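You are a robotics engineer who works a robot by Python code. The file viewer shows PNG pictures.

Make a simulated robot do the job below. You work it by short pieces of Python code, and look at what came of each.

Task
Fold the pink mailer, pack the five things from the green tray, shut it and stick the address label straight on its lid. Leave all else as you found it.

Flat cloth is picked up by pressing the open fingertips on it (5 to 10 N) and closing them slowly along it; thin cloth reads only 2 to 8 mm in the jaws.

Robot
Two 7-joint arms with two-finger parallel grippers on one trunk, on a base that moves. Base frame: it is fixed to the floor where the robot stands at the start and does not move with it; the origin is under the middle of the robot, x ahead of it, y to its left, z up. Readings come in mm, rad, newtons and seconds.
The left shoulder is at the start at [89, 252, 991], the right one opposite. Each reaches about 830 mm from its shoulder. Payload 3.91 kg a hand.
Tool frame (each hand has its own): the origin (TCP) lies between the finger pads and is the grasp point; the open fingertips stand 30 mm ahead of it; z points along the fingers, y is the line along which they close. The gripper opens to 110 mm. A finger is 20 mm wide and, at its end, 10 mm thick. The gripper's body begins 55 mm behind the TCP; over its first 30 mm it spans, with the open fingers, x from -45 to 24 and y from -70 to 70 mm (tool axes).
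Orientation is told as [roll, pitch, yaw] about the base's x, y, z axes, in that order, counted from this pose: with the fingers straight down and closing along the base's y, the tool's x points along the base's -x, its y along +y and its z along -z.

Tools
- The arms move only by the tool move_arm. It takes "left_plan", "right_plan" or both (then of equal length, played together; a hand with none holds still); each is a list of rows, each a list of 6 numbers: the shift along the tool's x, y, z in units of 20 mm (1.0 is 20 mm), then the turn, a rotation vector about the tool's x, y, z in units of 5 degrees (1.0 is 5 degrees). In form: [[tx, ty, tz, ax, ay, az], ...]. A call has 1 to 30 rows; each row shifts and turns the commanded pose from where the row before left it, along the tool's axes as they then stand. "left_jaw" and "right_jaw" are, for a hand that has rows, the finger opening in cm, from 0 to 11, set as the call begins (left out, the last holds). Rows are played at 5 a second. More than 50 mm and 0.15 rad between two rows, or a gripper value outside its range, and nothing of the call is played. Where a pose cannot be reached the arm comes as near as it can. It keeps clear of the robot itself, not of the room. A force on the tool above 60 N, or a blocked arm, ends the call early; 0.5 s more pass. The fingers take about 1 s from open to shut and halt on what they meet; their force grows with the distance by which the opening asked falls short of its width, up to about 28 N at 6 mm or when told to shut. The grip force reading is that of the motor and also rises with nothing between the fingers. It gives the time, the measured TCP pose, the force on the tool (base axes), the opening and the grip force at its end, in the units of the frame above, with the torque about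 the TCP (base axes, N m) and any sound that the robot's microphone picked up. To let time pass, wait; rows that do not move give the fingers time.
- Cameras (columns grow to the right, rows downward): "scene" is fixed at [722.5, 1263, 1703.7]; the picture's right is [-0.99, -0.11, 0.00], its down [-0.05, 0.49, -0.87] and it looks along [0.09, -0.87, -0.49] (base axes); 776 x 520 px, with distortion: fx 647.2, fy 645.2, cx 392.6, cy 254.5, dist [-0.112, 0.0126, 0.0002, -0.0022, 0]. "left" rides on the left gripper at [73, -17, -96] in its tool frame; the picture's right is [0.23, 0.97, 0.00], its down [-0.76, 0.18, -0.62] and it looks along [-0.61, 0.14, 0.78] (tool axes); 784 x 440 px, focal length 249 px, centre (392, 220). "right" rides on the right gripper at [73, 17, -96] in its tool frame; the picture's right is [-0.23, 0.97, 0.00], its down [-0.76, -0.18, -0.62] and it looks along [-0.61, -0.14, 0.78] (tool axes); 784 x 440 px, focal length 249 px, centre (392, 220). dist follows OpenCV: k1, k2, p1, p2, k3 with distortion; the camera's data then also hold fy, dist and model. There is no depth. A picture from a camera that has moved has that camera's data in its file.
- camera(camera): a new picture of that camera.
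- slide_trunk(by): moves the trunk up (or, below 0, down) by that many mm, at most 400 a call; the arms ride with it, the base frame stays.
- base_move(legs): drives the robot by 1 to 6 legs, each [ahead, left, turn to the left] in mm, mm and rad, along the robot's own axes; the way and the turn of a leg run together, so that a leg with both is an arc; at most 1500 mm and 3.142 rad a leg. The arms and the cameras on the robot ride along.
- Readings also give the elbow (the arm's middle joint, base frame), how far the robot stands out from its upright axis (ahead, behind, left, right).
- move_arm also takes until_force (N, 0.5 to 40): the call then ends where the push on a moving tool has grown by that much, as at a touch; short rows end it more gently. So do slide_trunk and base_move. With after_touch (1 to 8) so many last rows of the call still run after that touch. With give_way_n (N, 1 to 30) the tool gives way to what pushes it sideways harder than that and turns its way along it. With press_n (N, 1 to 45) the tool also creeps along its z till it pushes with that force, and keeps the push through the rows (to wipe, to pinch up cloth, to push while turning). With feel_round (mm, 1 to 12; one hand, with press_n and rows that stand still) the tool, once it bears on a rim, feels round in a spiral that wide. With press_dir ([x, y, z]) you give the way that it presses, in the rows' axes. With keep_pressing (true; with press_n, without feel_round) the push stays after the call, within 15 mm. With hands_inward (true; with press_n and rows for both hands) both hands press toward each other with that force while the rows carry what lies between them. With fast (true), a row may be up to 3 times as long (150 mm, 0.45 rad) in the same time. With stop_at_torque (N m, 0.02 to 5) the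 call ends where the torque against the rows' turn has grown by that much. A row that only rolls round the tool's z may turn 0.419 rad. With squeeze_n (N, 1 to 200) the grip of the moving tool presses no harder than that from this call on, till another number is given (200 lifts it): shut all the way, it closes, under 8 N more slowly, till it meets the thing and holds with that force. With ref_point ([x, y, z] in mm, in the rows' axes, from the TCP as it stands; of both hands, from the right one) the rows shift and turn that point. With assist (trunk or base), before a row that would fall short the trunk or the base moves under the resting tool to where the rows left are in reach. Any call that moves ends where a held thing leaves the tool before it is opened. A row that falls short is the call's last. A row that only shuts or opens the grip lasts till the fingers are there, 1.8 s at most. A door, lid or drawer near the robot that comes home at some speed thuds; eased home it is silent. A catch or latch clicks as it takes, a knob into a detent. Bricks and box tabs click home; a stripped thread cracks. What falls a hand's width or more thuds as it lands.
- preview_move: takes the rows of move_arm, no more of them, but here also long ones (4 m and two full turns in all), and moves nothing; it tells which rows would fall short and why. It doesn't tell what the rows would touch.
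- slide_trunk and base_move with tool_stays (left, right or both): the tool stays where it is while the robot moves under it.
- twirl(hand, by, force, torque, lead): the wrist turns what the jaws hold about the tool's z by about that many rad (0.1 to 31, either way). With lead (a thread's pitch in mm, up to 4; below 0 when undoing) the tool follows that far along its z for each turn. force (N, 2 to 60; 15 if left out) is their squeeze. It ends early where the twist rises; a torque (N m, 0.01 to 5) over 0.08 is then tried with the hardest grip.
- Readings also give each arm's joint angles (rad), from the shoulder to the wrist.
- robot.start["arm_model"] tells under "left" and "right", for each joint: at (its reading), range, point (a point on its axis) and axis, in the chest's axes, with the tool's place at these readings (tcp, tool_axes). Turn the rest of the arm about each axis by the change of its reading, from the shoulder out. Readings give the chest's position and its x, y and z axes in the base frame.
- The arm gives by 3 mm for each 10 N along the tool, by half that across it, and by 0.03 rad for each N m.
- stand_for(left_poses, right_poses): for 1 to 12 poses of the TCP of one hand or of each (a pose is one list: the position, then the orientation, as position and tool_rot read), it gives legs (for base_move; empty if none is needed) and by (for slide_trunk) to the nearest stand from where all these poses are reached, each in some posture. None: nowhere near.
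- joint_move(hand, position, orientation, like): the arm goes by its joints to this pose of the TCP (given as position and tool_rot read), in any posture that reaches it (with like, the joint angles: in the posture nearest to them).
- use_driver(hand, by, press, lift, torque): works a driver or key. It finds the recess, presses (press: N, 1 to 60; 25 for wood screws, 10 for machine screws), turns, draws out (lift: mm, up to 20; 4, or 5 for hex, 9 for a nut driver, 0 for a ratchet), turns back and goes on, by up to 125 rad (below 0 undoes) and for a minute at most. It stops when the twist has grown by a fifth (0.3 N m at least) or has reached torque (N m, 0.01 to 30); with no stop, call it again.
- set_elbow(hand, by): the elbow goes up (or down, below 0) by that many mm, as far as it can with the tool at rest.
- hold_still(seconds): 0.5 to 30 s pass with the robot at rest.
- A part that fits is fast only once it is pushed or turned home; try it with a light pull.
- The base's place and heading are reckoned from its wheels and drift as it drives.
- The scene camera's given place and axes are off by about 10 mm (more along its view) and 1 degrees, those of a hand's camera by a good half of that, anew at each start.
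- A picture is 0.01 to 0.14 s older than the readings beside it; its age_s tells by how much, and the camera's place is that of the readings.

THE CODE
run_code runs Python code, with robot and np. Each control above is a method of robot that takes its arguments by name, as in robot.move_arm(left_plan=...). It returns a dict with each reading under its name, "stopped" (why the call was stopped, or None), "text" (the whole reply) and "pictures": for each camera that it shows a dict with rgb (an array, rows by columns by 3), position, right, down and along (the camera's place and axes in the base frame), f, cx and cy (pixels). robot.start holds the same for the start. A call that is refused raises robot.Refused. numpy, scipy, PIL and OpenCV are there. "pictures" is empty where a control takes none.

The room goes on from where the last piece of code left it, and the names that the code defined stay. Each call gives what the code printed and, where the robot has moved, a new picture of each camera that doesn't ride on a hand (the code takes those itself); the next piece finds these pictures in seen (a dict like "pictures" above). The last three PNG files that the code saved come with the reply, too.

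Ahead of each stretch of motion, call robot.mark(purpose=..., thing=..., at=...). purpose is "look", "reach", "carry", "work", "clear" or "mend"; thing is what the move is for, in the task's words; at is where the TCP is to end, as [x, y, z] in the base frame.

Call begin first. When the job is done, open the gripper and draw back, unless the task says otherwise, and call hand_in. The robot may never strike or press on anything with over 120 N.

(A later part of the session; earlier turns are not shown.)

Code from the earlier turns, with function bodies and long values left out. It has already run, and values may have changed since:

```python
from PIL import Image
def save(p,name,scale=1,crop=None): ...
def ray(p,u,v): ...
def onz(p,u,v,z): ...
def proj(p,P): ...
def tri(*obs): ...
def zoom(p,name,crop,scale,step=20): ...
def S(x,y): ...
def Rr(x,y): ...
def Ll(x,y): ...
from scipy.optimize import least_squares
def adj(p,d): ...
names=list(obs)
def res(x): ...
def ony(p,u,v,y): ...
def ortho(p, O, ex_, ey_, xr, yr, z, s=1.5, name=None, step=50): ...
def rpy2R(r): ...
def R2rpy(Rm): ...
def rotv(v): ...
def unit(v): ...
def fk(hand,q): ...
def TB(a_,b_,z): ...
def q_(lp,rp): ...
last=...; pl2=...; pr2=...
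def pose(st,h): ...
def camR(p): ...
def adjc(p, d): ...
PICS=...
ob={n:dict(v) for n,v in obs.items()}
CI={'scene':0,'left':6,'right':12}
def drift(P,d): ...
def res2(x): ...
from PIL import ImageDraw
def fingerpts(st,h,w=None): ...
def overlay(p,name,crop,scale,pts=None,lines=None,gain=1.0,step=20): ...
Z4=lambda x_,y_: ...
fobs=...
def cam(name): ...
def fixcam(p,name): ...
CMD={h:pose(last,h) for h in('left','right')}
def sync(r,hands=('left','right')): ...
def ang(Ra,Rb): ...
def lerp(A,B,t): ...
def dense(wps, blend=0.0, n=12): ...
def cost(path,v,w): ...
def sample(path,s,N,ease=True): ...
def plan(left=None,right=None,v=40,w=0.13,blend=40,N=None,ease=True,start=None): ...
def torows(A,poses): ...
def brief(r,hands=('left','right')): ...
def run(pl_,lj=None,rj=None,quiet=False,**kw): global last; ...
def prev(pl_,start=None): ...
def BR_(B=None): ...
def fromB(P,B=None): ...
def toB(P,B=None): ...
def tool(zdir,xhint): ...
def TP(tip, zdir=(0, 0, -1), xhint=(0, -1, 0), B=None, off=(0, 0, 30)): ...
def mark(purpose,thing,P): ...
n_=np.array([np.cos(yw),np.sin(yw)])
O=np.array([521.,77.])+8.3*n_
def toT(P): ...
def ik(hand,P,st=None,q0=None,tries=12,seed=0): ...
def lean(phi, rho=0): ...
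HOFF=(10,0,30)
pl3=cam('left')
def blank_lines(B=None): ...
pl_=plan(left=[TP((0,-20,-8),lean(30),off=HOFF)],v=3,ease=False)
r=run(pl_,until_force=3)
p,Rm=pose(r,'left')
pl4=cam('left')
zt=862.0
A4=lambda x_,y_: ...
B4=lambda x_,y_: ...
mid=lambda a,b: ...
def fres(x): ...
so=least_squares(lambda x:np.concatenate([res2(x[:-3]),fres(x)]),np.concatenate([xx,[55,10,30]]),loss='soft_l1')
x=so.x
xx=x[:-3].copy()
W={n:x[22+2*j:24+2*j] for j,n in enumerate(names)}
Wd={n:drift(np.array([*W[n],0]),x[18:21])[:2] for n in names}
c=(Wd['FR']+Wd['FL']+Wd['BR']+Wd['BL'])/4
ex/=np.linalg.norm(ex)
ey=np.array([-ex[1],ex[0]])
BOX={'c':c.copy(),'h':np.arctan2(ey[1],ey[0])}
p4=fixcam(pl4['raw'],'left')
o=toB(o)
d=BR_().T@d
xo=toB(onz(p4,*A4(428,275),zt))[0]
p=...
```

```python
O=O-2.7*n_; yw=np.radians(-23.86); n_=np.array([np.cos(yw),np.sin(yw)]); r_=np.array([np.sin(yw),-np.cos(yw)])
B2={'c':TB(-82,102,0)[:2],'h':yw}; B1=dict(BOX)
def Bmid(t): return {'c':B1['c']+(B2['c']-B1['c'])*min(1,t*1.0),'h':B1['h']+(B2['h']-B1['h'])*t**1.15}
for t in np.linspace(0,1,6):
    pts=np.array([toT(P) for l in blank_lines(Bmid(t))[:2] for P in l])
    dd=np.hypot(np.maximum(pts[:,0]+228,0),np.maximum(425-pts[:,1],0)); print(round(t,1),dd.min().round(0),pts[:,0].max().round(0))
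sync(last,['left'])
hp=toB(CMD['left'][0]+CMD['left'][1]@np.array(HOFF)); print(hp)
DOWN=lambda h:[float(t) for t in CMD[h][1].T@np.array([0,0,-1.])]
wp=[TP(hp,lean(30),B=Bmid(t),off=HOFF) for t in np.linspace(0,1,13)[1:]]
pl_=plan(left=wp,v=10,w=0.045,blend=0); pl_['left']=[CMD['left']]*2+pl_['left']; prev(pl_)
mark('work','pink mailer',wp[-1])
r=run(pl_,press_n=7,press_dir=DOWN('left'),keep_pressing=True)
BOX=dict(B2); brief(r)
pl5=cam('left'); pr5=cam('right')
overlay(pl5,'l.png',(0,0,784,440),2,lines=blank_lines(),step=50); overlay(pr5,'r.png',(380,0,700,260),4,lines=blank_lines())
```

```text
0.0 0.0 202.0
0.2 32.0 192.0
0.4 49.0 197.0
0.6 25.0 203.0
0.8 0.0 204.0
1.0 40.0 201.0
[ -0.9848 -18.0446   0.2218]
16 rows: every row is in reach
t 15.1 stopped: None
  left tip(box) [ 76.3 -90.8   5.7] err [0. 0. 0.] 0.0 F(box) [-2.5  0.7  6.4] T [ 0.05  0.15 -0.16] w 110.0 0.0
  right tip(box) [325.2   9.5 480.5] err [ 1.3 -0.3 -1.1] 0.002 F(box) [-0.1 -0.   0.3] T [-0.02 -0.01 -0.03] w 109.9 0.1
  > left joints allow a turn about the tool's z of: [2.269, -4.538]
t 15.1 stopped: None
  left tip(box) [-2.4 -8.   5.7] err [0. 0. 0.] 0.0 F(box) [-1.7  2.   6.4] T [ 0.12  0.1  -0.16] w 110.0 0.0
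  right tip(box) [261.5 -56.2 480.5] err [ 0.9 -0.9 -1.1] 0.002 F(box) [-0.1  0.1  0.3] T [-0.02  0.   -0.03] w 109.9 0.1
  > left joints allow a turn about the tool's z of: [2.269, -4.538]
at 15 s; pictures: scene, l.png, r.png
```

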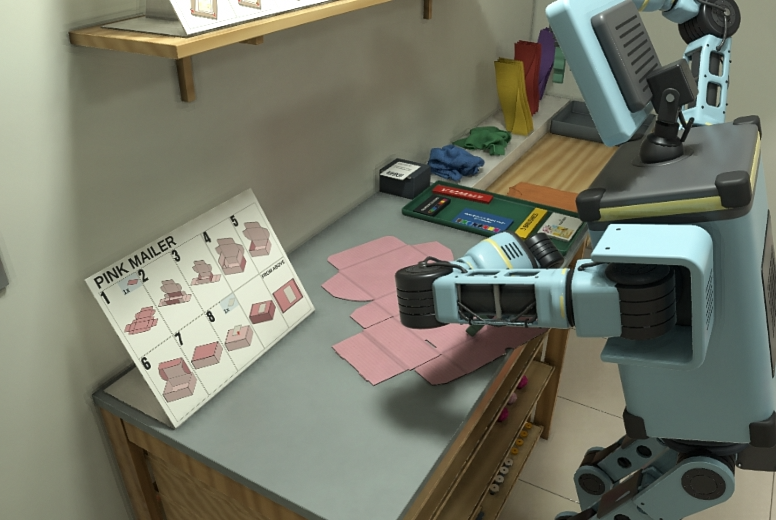

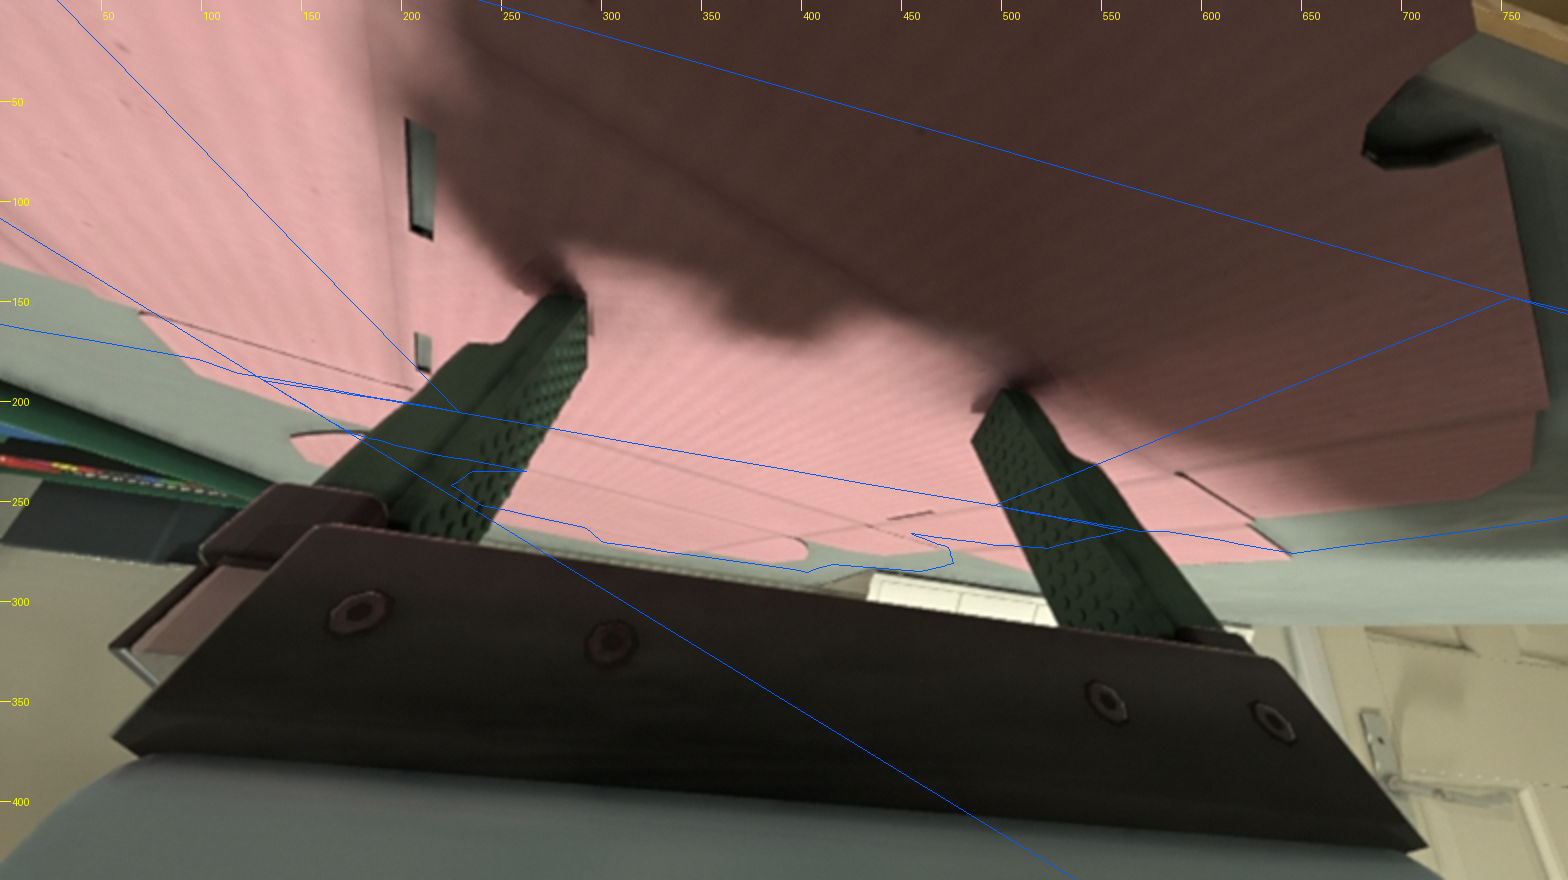

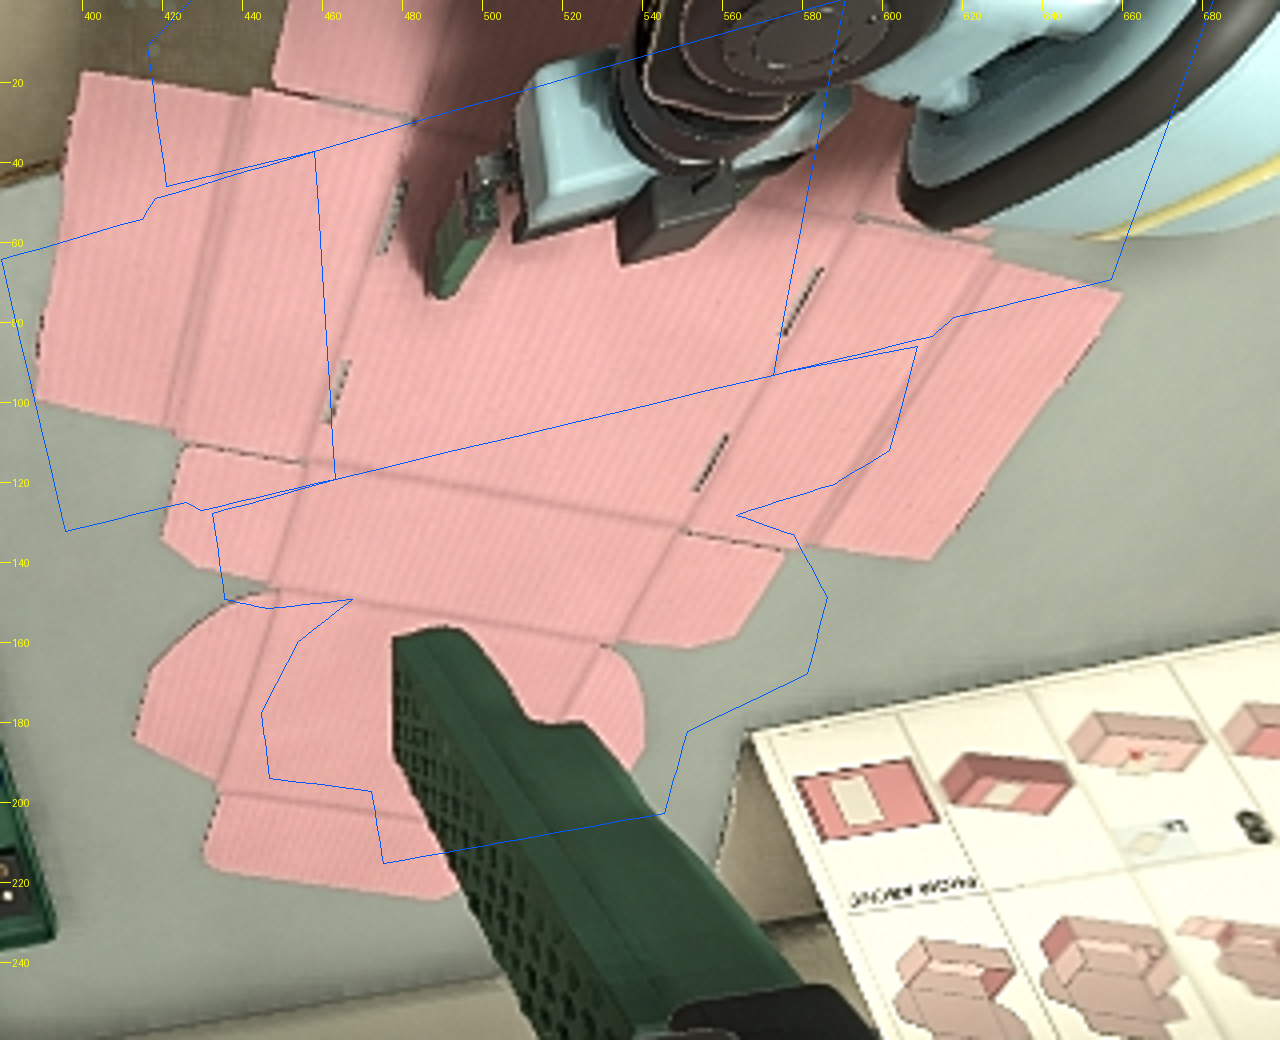

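```python
MODEL=dict(FR=(120,-81),FL=(-120,-81),BR=(120,81),BL=(-120,81),inR_f=(282,-73),inR_b=(282,73),inL_f=(-282,-73),inL_b=(-282,73),earBR_a=(192.5,139.5),earBL_a=(-192.5,139.5),earBR_c=(192.5,84),earBL_c=(-192.5,84),dustR_a=(179,281.5),
 sRF_f=(115,-58.5),sRF_b=(115,-26),sRB_f=(115,26),sRB_b=(115,58.5),sLF_f=(-115,-58.5),sLF_b=(-115,-26),sLB_f=(-115,26),sLB_b=(-115,58.5))
def fitbox(items,B0=None,show=True):
    # items: (picture, model point in box frame, (u,v))
    B0=B0 or BOX
    def f(x):
        B={'c':x[:2],'h':x[2]}; return np.concatenate([proj(p,fromB(list(m)+[0]*(3-len(m)),B))[0]-uv for p,m,uv in items])
    s=least_squares(f,[*B0['c'],B0['h']],loss='soft_l1'); B={'c':s.x[:2],'h':s.x[2]}
    if show: print('box a,b',toT(B['c']).round(1),'turn vs table',round(np.degrees(B['h']-yw),2),'res',s.fun.round(1))
    return B
C4=lambda x_,y_:(380+x_/4-0.5,y_/4-0.5); H2=lambda x_,y_:(x_/2-0.5,y_/2-0.5)
it=[(pr5,MODEL[k],C4(*uv)) for k,uv in dict(inR_f=(82,71),inR_b=(35,399),FR=(418,122),BR=(305,463),BL=(682,531),inL_f=(1123,293),inL_b=(931,560),dustR_a=(133,741),earBL_c=(784,551),sRF_f=(405,183),sRF_b=(383,255),sLF_f=(821,269),sLB_b=(696,490)).items()]
it+=[(pl5,MODEL[k],H2(*uv)) for k,uv in dict(sRF_f=(420,121),sRF_b=(421,236),sRB_f=(422,334),sRB_b=(423,371)).items()]
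BOX=fitbox(it); brief(last)
ortho(pr5,O,r_,n_,(-450,550),(-120,640),zt,1.5,'o2.png')
```

```text
box a,b [-90.  142.5] turn vs table -23.33 res [ 1.7 -0.3  1.1 -0.5  0.1 -0.4  1.1 -0.2  1.   0.1  1.7  1.2  0.6  0.7  0.8 -0.5  1.8  1.2  1.3 -1.2  0.7 -0.5  1.4 -0.3  0.9  0.7 -0.6  1.3 -0.7 -0.2 -0.7
  0.8 -1.1  1.7]
t 15.1 stopped: None
  left tip(box) [ 24.3 -42.3   5.7] err [0. 0. 0.] 0.0 F(box) [-2.4  1.1  6.4] T [ 0.07  0.14 -0.16] w 110.0 0.0
  right tip(box) [285.8  17.9 480.5] err [ 1.2 -0.4 -1.1] 0.002 F(box) [-0.1 -0.   0.3] T [-0.02 -0.01 -0.03] w 109.9 0.1
  > left joints allow a turn about the tool's z of: [2.269, -4.538]
at 15 s; pictures: o2.png
```

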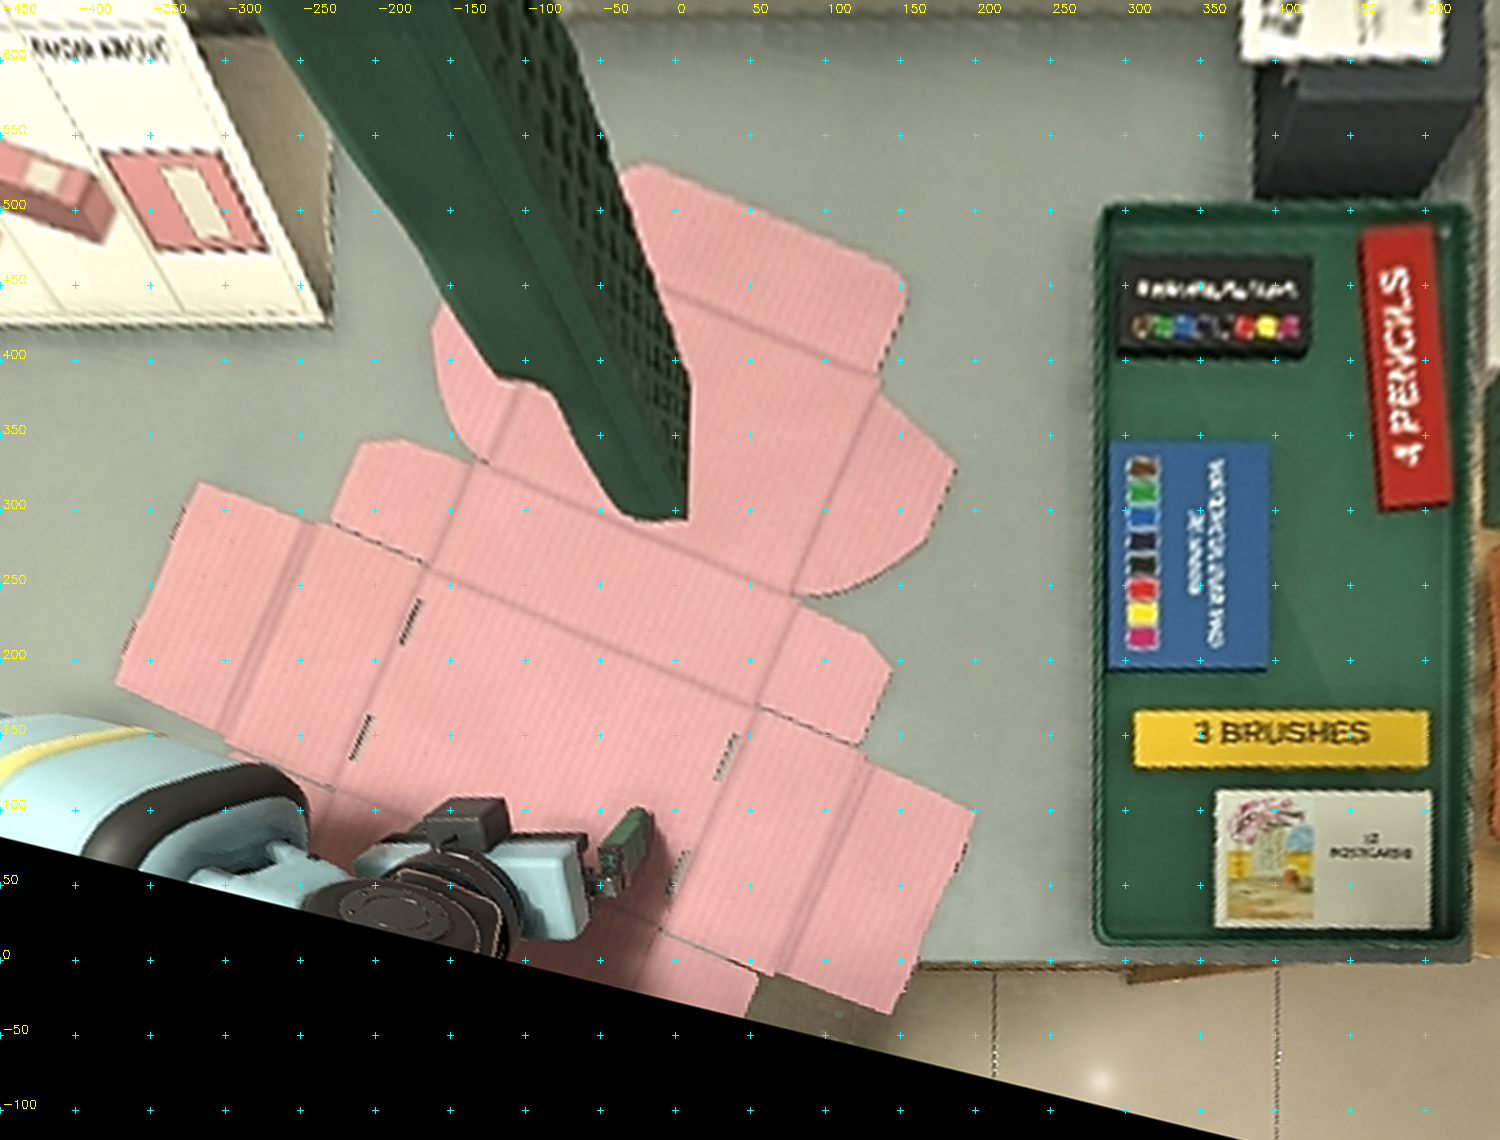

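```python
def robxy(): return np.array(last['robot x, y, heading'][:2]),last['robot x, y, heading'][2]
def leg_to(goal,head):
    p,h=robxy(); th=head-h; d=np.array([[np.cos(h),np.sin(h)],[-np.sin(h),np.cos(h)]])@(np.array(goal)-p)
    V=np.eye(2) if abs(th)<1e-4 else np.array([[np.sin(th)/th,-(1-np.cos(th))/th],[(1-np.cos(th))/th,np.sin(th)/th]])
    al=np.linalg.solve(V,d); return [float(al[0]),float(al[1]),float(th)]
sync(last)
mark('reach','pink mailer',TP((-45,-20,0),lean(30),off=HOFF))
r=run(plan(left=[(CMD['left'][0]+np.array([0,0,45.]),CMD['left'][1])],v=25),quiet=True)
lg=leg_to(fromB((0,-470,0))[:2],BOX['h']); print(lg)
r=robot.base_move(legs=[lg]); last=r; sync(r); brief(r); print(r['robot x, y, heading'],toB([*robxy()[0],zt]),np.degrees(robxy()[1]-BOX['h']))
pl6=cam('left'); pr6=cam('right')
overlay(pl6,'l.png',(0,0,784,440),2,lines=blank_lines(),step=50); overlay(pr6,'r.png',(380,0,700,260),4,lines=blank_lines())
```

```text
[-42.437877156218335, 173.11511136298856, -0.38754962966123213]
t 18.5 stopped: None
  left tip(box) [  6.9 -94.8  47.9] err [0. 0. 0.] 0.0 F(box) [ 0.2 -0.3  0.4] T [ 0.04  0.03 -0.02] w 110.0 0.1
  right tip(box) [ 271.4 -136.8  481.8] err [0. 0. 0.] 0.0 F(box) [-0.3 -0.3 -0.3] T [0.01 0.01 0.  ] w 109.9 0.0
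[370.3, 447.8, -0.824] [  -0.1649 -474.7969    0.    ] -0.025804319629273483
at 18 s; pictures: scene, l.png, r.png
```

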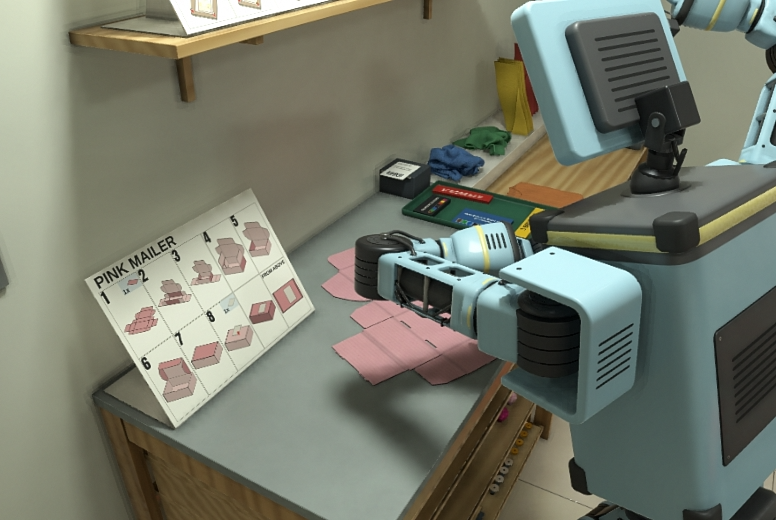

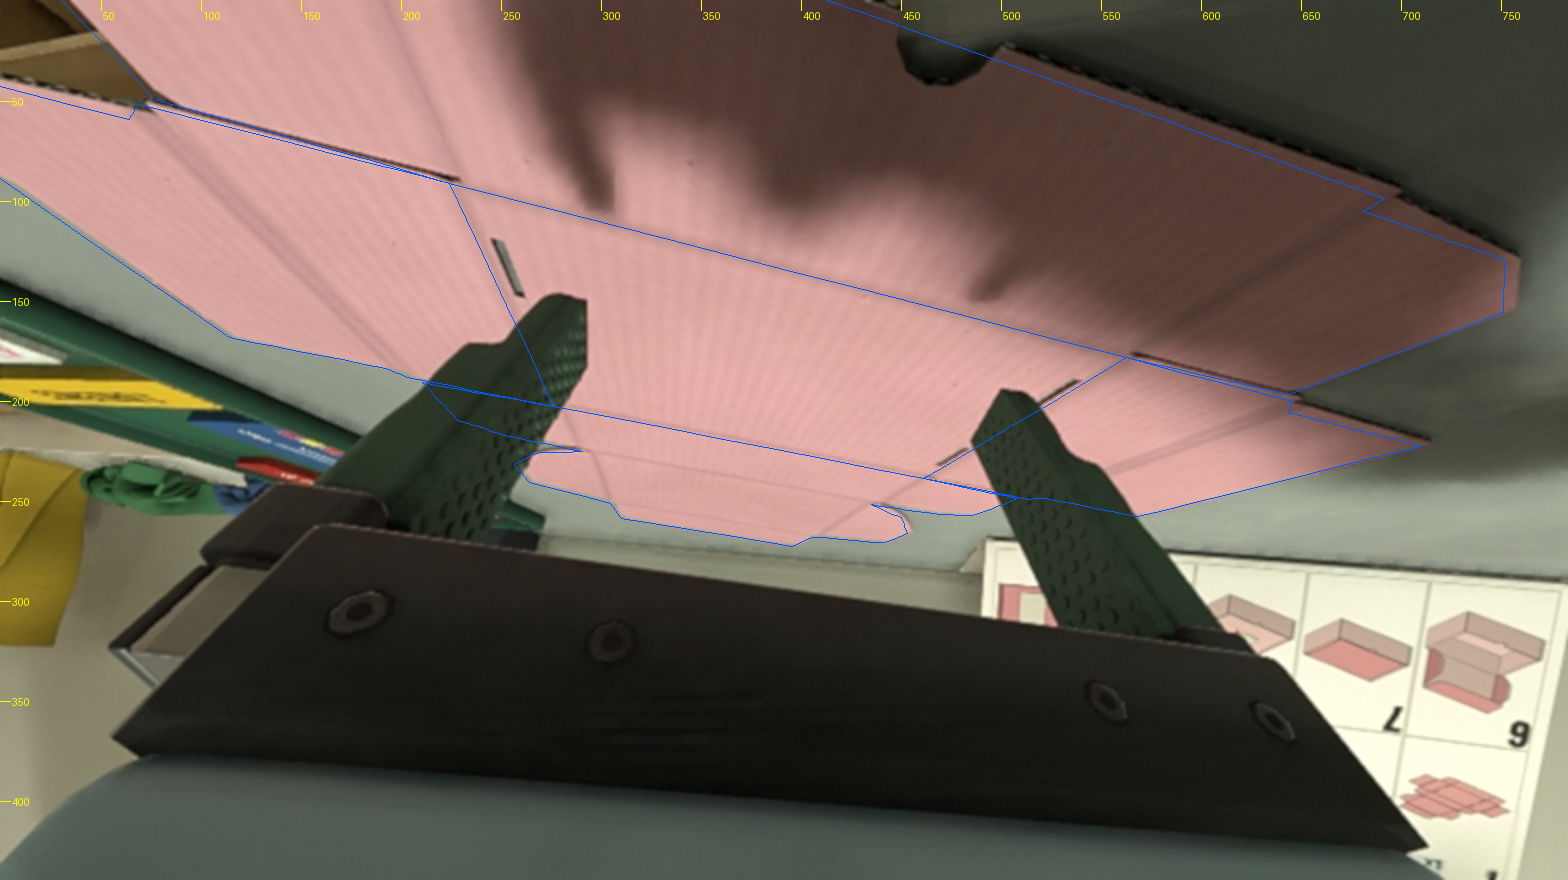

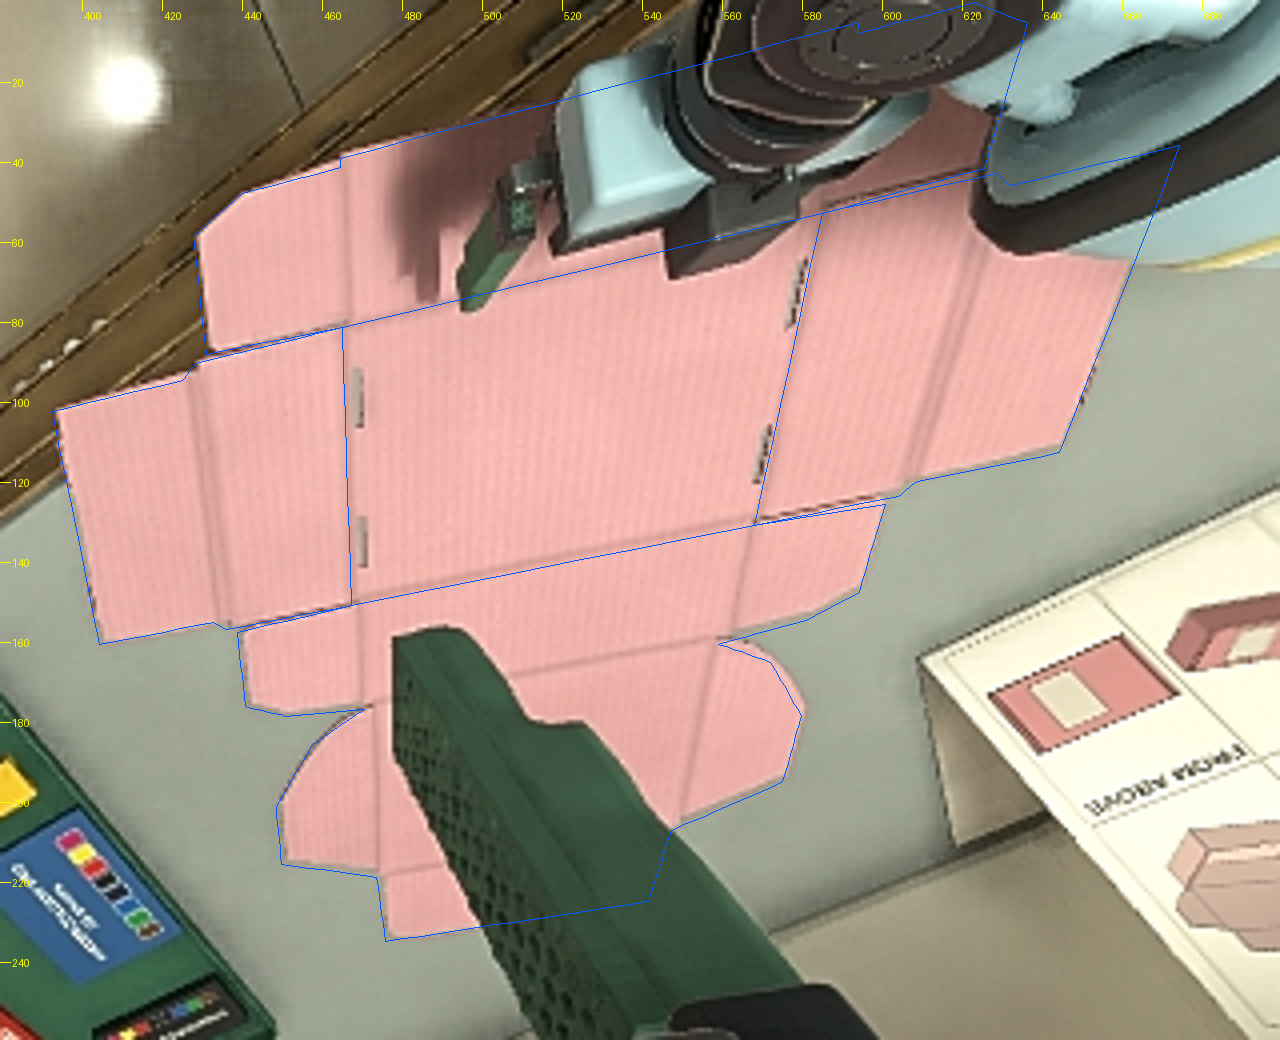

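```python
it=[(pl6,MODEL[k],H2(*uv)) for k,uv in dict(FR=(455,180),FL=(1135,355),inL_f=(1431,441),inL_b=(1143,517),sRF_f=(497,239),sRF_b=(521,296),sLF_f=(1077,381),inR_b=(232,337)).items()]
fitbox(it)
it2=[(pr6,MODEL[k],C4(*uv)) for k,uv in dict(inR_f=(57,409),inR_b=(101,643),sRF_f=(357,368),sRF_b=(360,428),sRB_f=(362,516),sRB_b=(363,567),sLF_f=(804,259),sLB_b=(757,483),inL_b=(1060,449),dustR_a=(283,862)).items()]
fitbox(it2); BOX=fitbox(it+it2)
def az(v,deg): return rotv([0,0,np.radians(deg)])@np.array(v,float)
HL=lambda z:TP((-40,-15,z),az(lean(30),-20),az((0,-1,0),-20),off=HOFF)
PADR=(10,-55,30)
FLp=lambda X,Y,z,phi=25,rho=-3.5:TP((X,Y,z),lean(phi,rho),off=PADR)
pl_=plan(left=[HL(8)],right=[FLp(215,190,170),FLp(186,250,25)],v=42,blend=80); prev(pl_)
GR=lambda al,phi:TP((108,81+169*np.cos(np.radians(al))-35*np.sin(np.radians(al)),169*np.sin(np.radians(al))+35*np.cos(np.radians(al))),lean(phi),off=(0,0,25))
prev(plan(left=[HL(8),HL(0)]+[HL(0)]*7,right=[FLp(186,250,25),FLp(179,250,-3),GR(0,25),GR(20,30),GR(40,38),GR(60,46),GR(80,54),GR(100,62),GR(118,70)],blend=0))
```

```text
box a,b [-92.9 141.5] turn vs table -23.22 res [-0.2 -0.   0.6  0.5 -0.6  2.   0.1 -0.5 -0.9 -0.2 -0.7  0.5  1.3 -0.1  1.  -0. ]
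box a,b [-92.3 141.7] turn vs table -23.26 res [-0.2 -0.1  0.7 -0.4 -0.3 -0.4 -0.6 -0.2 -0.5  0.1 -0.4  0.2  0.3  0.7  0.   0.9  0.7 -0.2  0.4 -0.3]
box a,b [-92.7 141.5] turn vs table -23.21 res [-0.3  0.1  0.4  0.5 -0.8  2.   0.  -0.5 -1.1 -0.2 -0.8  0.6  1.1 -0.1  1.   0.  -0.1 -0.1  0.8 -0.4 -0.2 -0.5 -0.5 -0.3 -0.3  0.  -0.2  0.   0.5  0.4  0.2
  0.7  1.  -0.5  0.6 -0.4]
16 rows: right hand would fall short: row 11, 12, 13, 14, 15, 16 (row 11: joint 2 at its end (1 is at the shoulder); short by 26.0 mm and 0.017 rad; another posture of the arm reaches the last pose; with assist the robot looks for a place from which the rows are in reach)
27 rows: right hand would fall short: row 12, 13, 14, 15, 16, 17, 25, 26, 27 (row 12: joint 1, 2 at its end (1 is at the shoulder); short by 20.0 mm and 0.017 rad; another posture of the arm reaches the last pose; with assist the robot looks for a place from which the rows are in reach)
at 18 s; pictures: scene
```

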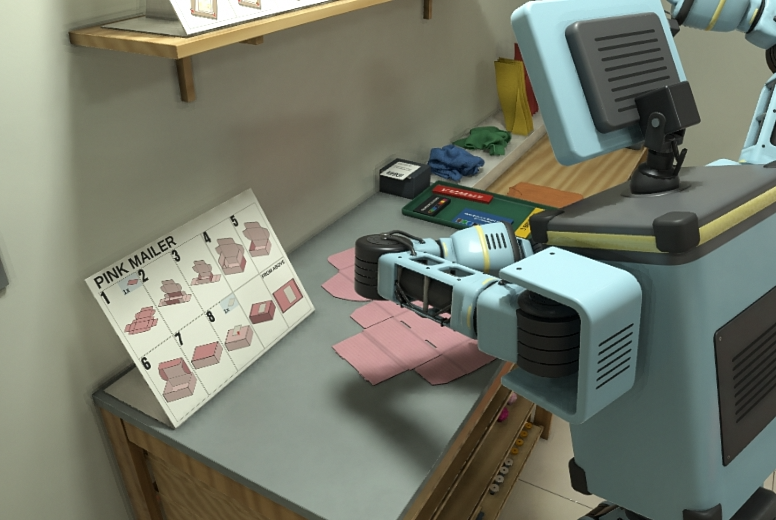

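```python
print(last['left_joint angles'],last['right_joint angles'])
for P in (FLp(186,250,25),GR(118,70),TP((90,-157,-25),(-0.55,0.40,-0.73))):
    so_=ik('right',P,tries=25); print()
    for q,e in sorted(so_,key=lambda t:(round(t[0][5]>0),t[0][1])): print(q.round(2),toB(e).round(0))
```

```text
[1.789, 0.162, -1.747, 2.169, -2.272, 1.73, -1.107] [0.307, 2.512, 0.684, 1.681, 2.608, -1.806, 0.63]

Traceback (most recent call last):
  File "code23", line 5, in <module>
    for q,e in sorted(so_,key=lambda t:(round(t[0][5]>0),t[0][1])): print(q.round(2),toB(e).round(0))
               ~~~~~~^^^^^^^^^^^^^^^^^^^^^^^^^^^^^^^^^^^^^^^^^^^^^
  File "code23", line 5, in <lambda>
    for q,e in sorted(so_,key=lambda t:(round(t[0][5]>0),t[0][1])): print(q.round(2),toB(e).round(0))
                                        ~~~~~^^^^^^^^^^^
TypeError: type numpy.bool doesn't define __round__ method
at 18 s; pictures: none, as the robot has not moved
```

```python
for P in (FLp(186,250,25),GR(118,70),TP((90,-157,-25),(-0.55,0.40,-0.73))):
    so_=ik('right',P,tries=25); print()
    for q,e in sorted(so_,key=lambda t:(int(t[0][5]>0),t[0][1])): print(q.round(2),toB(e).round(0))
```

```text
[ 2.13  0.06 -2.54  0.89  2.18 -0.64  0.67] [257. -88. 367.]
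[ 2.06  0.14 -2.29  0.89  1.88 -0.75  0.75] [278. -87. 348.]
[ 1.64  0.23 -1.25  0.89  0.98 -1.19  0.67] [ 300. -100.  240.]
[ 1.71  0.24 -1.42  0.89  1.11 -1.13  0.71] [305. -97. 258.]
[ 2.13  0.06 -2.54  0.89 -0.96  0.64 -2.47] [257. -88. 367.]
[ 1.72  0.24 -1.43  0.89 -2.02  1.12 -2.42] [305. -96. 259.]

[ 0.09 -0.35 -0.49  2.48 -0.6  -1.06  0.01] [ 127. -480.   24.]
[ 0.21 -0.14 -0.57  2.48 -0.63 -1.21  0.24] [ 191. -446.    0.]
[ 0.58  0.29 -0.86  2.48 -0.58 -1.56  0.74] [ 326. -332.   13.]
[ 2.02  0.39 -2.16  2.48  0.16 -1.91  2.17] [ 358. -102.  336.]
[ 0.83  0.45 -1.08  2.48 -0.48 -1.72  1.  ] [ 375. -267.   56.]
[ 1.31  0.57 -1.51  2.48 -0.27 -1.88  1.44] [ 407. -179.  153.]
[ 1.39  0.57 -1.59  2.48 -0.22 -1.9   1.52] [ 408. -166.  173.]
[ 2.21  0.24 -2.33  2.48 -2.83  1.86 -0.71] [311. -98. 396.]
[ 2.2   0.25 -2.32  2.48 -2.84  1.87 -0.72] [315. -97. 392.]
[ 2.18  0.27 -2.3   2.48 -2.86  1.87 -0.75] [320. -97. 386.]
[ 2.18  0.27 -2.3   2.48 -2.86  1.88 -0.76] [321. -97. 385.]
[ 2.17  0.27 -2.3   2.48 -2.86  1.88 -0.76] [322. -97. 384.]
[ 0.57  0.28 -0.85  2.48  2.56  1.56 -2.41] [ 325. -334.   12.]

[-0.04 -0.01 -0.17  2.49  0.44 -1.53  0.39] [ 246. -525.   10.]
[-0.03  0.06 -0.2   2.49  0.45 -1.5   0.45] [ 266. -521.    9.]
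[ 0.03  0.27 -0.31  2.49  0.48 -1.4   0.66] [ 332. -501.   13.]
[ 0.25  0.67 -0.62  2.49  0.47 -1.17  1.11] [ 448. -426.   55.]
[ 0.53  0.88 -0.94  2.49  0.4  -1.04  1.41] [ 494. -364.  101.]
[ 0.77  0.96 -1.2   2.49  0.34 -0.98  1.6 ] [ 509. -326.  133.]
[ 0.86  0.97 -1.31  2.49  0.32 -0.96  1.67] [ 512. -312.  145.]
[ 1.29  0.98 -1.77  2.49  0.19 -0.9   1.98] [ 514. -256.  196.]
[-1.11  2.54  0.54  2.49 -0.21 -0.89  2.85] [ 429. -135.  328.]
[-0.04  0.02 -0.19  2.49 -2.7   1.52 -2.73] [ 255. -523.   10.]
[ 0.69  0.93 -1.12  2.49 -2.78  1.   -1.6 ] [ 505. -338.  123.]
[ 0.92  0.98 -1.37  2.49 -2.84  0.95 -1.43] [ 514. -304.  152.]
at 18 s; pictures: none, as the robot has not moved
```

```python
def jmove(hand,P,like=None):
    global last
    kw={} if like is None else {'like':[float(t) for t in like]}
    r=robot.joint_move(hand=hand,position=[float(t) for t in P[0]],orientation=[float(t) for t in R2rpy(P[1])],**kw); last=r; sync(r,[hand]); return r
mark('reach','lid of the pink mailer',FLp(184,250,-3))
r=jmove('right',FLp(195,215,110),[1.85,0.25,-1.8,1.2,1.5,-1.1,0.75]); brief(r); print(r['right_joint angles'])
pr7=cam('right')
overlay(pr7,'r.png',(0,0,784,440),2,lines=blank_lines(),step=50)
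```

```text
t 24.5 stopped: None
  left tip(box) [  8.9 -92.5  47.8] err [ 0.1  0.3 -0.1] 0.001 F(box) [0.4 0.3 0. ] T [ 0.02 -0.02  0.  ] w 110.0 0.1
  right tip(box) [139.7 224.6 118.1] err [0. 0. 0.] 0.0 F(box) [ 0.6  0.2 -0.4] T [ 0.    0.   -0.02] w 109.9 0.0
[1.995, 0.396, -1.7, 1.204, 1.372, -1.148, 0.888]
at 24 s; pictures: scene, r.png
```

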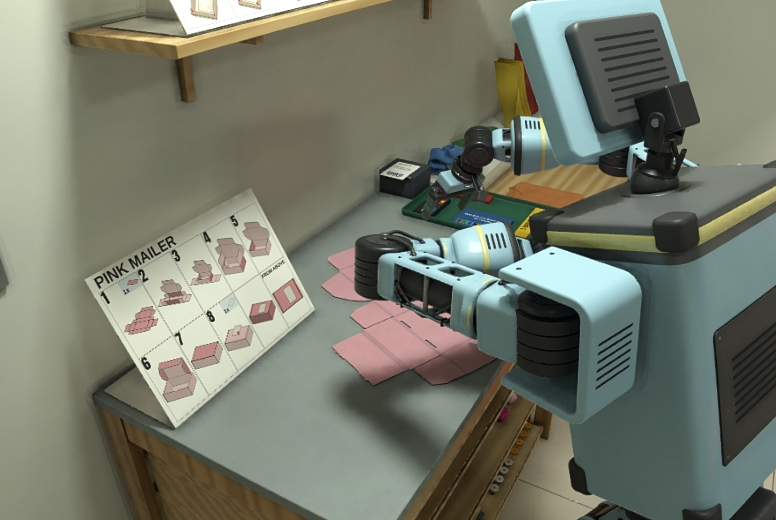

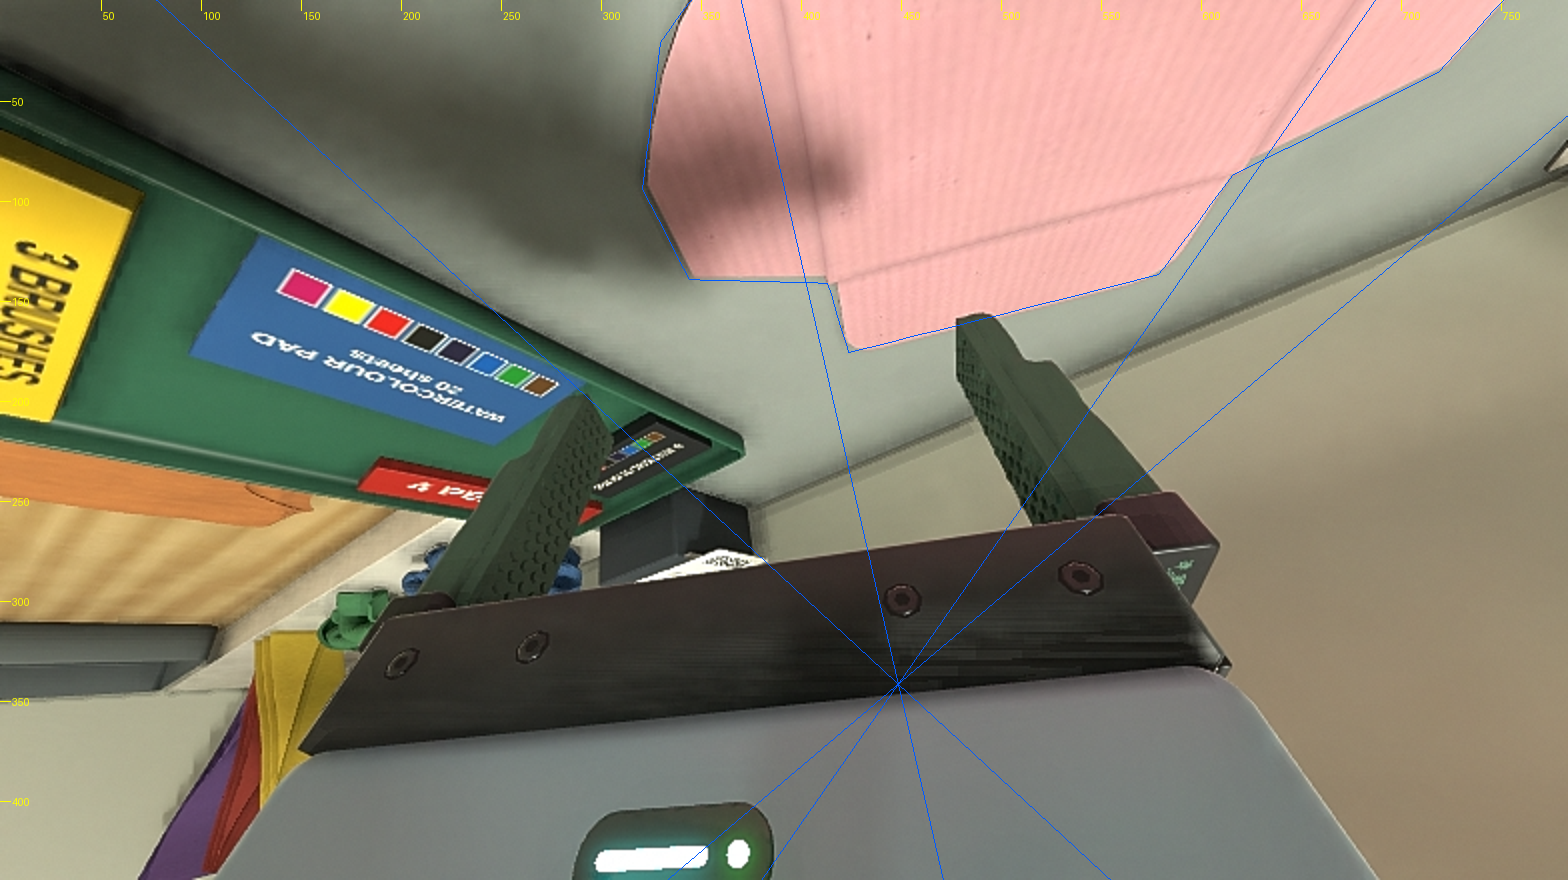

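```python
def overlay(p,name,crop=(0,0,784,440),scale=2,pts=None,lines=None,gain=1.0,step=50):
    a_=np.clip(np.asarray(p['rgb']).astype(float)*gain,0,255).astype(np.uint8)
    zoom(a_,name,crop,scale,step)
    im=Image.open(name); d=ImageDraw.Draw(im)
    f=lambda uv:((uv[0]+0.5-crop[0])*scale,(uv[1]+0.5-crop[1])*scale)
    if pts is not None:
        for uv in proj(p,pts):
            X,Y=f(uv); d.ellipse([X-2,Y-2,X+2,Y+2],fill=(255,0,0))
    for ln in (lines or []):
        ln=np.array(ln,float); pp=np.concatenate([np.linspace(ln[i],ln[i+1],12) for i in range(len(ln)-1)])
        ok=(pp-p['position'])@p['along']>15; uv=proj(p,pp)
        for i in range(len(pp)-1):
            if ok[i] and ok[i+1]: d.line([f(uv[i]),f(uv[i+1])],fill=(0,90,255),width=1)
    im.save(name)
def tpt(h,off,r=None):
    p,Rm=pose(r or last,h); return toB(p+Rm@np.array(off,float))
print(toB(onz(pr7,*H2(646,186),zt)),toB(onz(pr7,*H2(691,276),zt)),toB(onz(pr7,*H2(832,281),zt)))
r=run(plan(left=[HL(25),HL(2)],right=[FLp(186,248,50),FLp(184,252,6)],v=22,blend=30))
mark('work','pink mailer',HL(0))
r=run({'left':[CMD['left']]*4},press_n=15,press_dir=DOWN('left'),keep_pressing=True); print(tpt('left',HOFF))
sync(r,['right'])
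mark('reach','lid of the pink mailer',FLp(184,252,-3))
r=run(plan(right=[FLp(184,252,-7)],v=1.5,ease=False),until_force=2); print(tpt('right',PADR))
pr8=cam('right'); overlay(pr8,'r.png',lines=blank_lines())
```

```text
[177.5298 226.9983   0.    ] [177.7838 280.9038   0.    ] [105.3162 311.2548   0.    ]
t 26.4 stopped: None
  left tip(box) [-34.9  -7.7   7.1] err [ 2.1 -0.8  0.1] 0.003 F(box) [-0.4  0.3 -0.8] T [-0.01 -0.01  0.01] w 110.0 0.0
  right tip(box) [131.5 260.9  13.4] err [ 1.9 -0.3 -0.6] 0.006 F(box) [-0.3  0.8  0.3] T [-0.02  0.02 -0.01] w 109.9 0.0
  > left joints allow a turn about the tool's z of: [2.094, -5.411]
  > right joints allow a turn about the tool's z of: [2.269, -3.665]
t 27.4 stopped: None
  left tip(box) [-34.3  -7.    5.9] err [0. 0. 0.] 0.0 F(box) [-3.8 -0.8 17.8] T [ 0.06  0.   -0.01] w 109.9 0.1
  right tip(box) [130.9 258.9  12.7] err [ 1.3 -2.3 -1.3] 0.007 F(box) [-0.5  0.3 -0.3] T [ 0.03 -0.01  0.02] w 109.9 0.0
  > left_mean force: [1.12, 2.58, 12.34]
  > right_mean force: [0.12, -0.24, 0.01]
  > left joints allow a turn about the tool's z of: [2.094, -5.411]
[-37.2802 -15.0666   0.7802]
t 29.7 stopped: stopped in row 9 (right hand): the force on the tool changed by as much as was asked; the commanded pose now lies on the row's line, as far along as the tool got
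  left tip(box) [-34.3  -7.    5.9] err [0.1 0.1 0.1] 0.004 F(box) [-2.6 -0.9 14.3] T [0.01 0.01 0.02] w 109.9 0.0
  right tip(box) [129.5 261.4   6.1] err [0. 0. 0.] 0.0 F(box) [-1.2  0.6  0.7] T [ 0.01 -0.06 -0.03] w 109.8 0.1
  > right joints allow a turn about the tool's z of: [2.269, -3.665]
  > stopped in row 9 (right hand): the force on the tool changed by as much as was asked; the commanded pose now lies on the row's line, as far along as the tool got
[184.1613 252.5574  -1.5735]
at 30 s; pictures: scene, r.png
```

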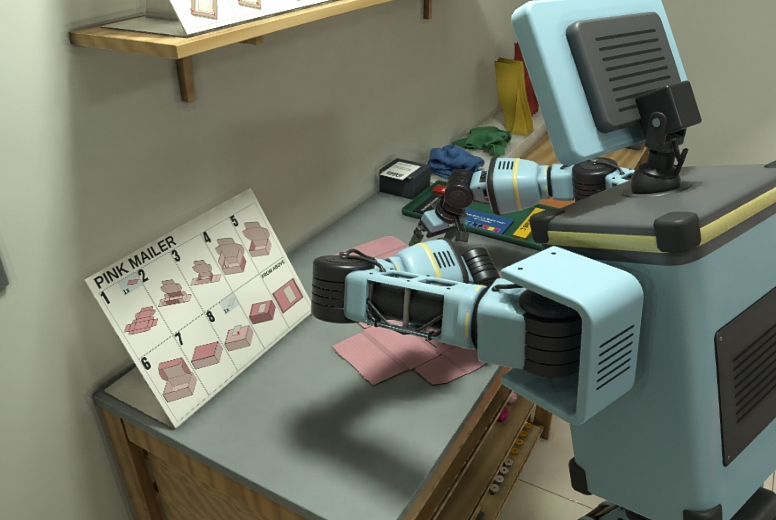

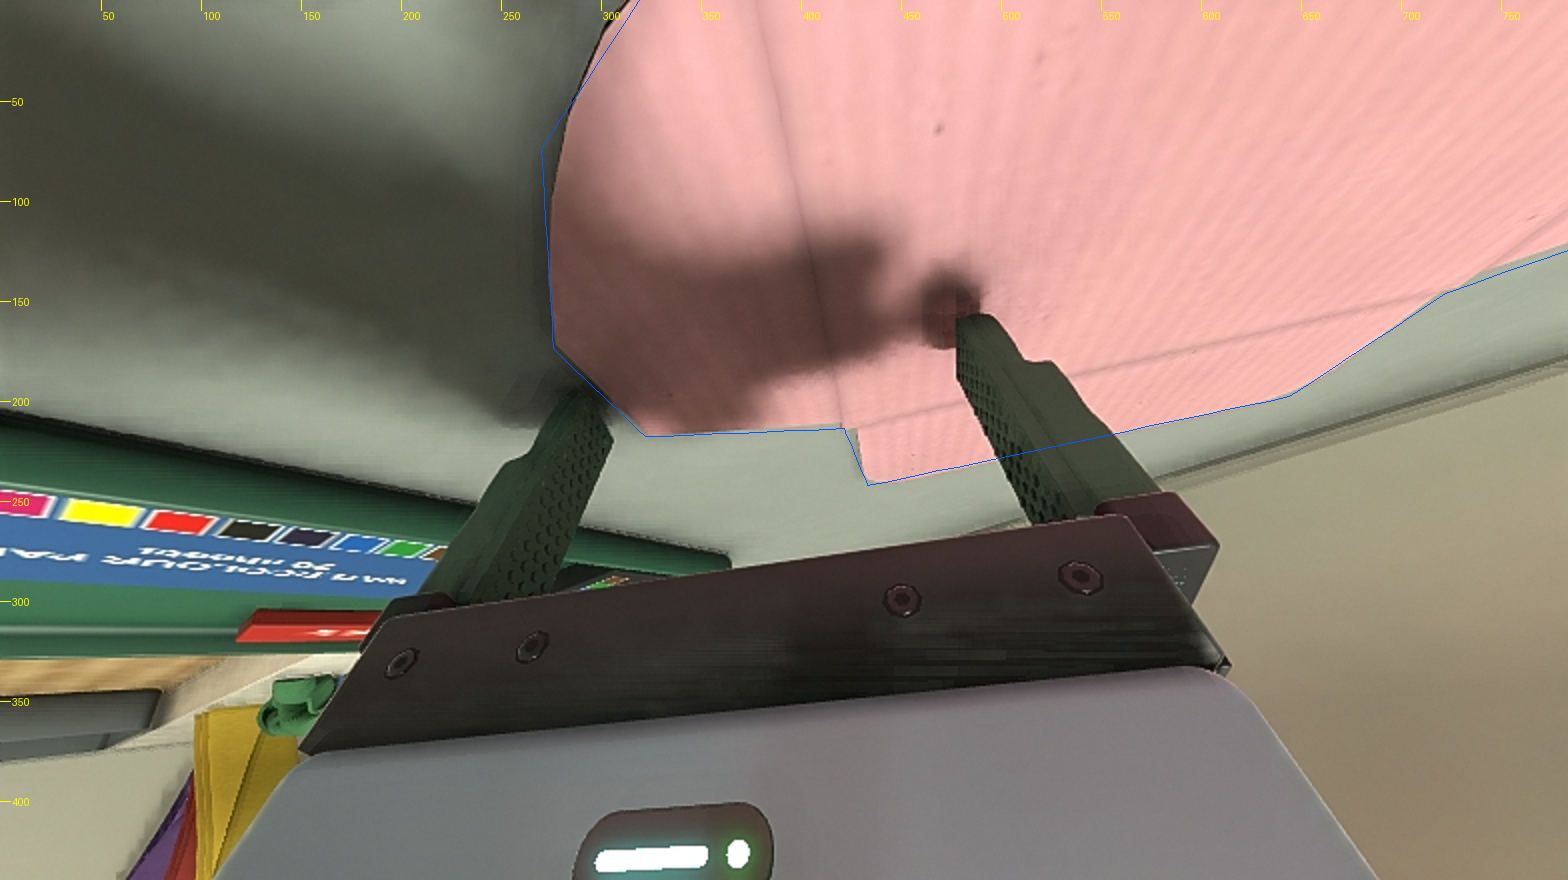

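```python
def shift(h,d,B=None): return (CMD[h][0]+BR_(B)@np.array(d,float),CMD[h][1])
mark('work','lid of the pink mailer',FLp(160,252,30))
ps=[shift('right',(-2,0,0.1)),shift('right',(-4,0,0.1))]+[shift('right',(-4-0.6*i,0,0.1)) for i in range(1,10)]
r=run({'right':ps},until_force=2.5); print(tpt('right',PADR))
pr9=cam('right'); overlay(pr9,'r.png',(230,130,370,250),8,lines=blank_lines(),gain=1.8,step=10)
```

```text
t 31.1 stopped: stopped in row 4 (right hand): the force on the tool changed by as much as was asked; the commanded pose now lies on the row's line, as far along as the tool got
  left tip(box) [-34.3  -7.    5.9] err [0.1 0.1 0.1] 0.004 F(box) [-2.8 -0.  13.8] T [ 0.02 -0.03 -0.01] w 109.9 0.0
  right tip(box) [125.4 262.1   7.6] err [0. 0. 0.] 0.0 F(box) [-1.1  0.5  1.5] T [ 0.01 -0.05 -0.06] w 109.7 0.0
  > right joints allow a turn about the tool's z of: [2.269, -3.665]
  > stopped in row 4 (right hand): the force on the tool changed by as much as was asked; the commanded pose now lies on the row's line, as far along as the tool got
[180.0002 253.257   -0.2438]
at 31 s; pictures: scene, r.png
```

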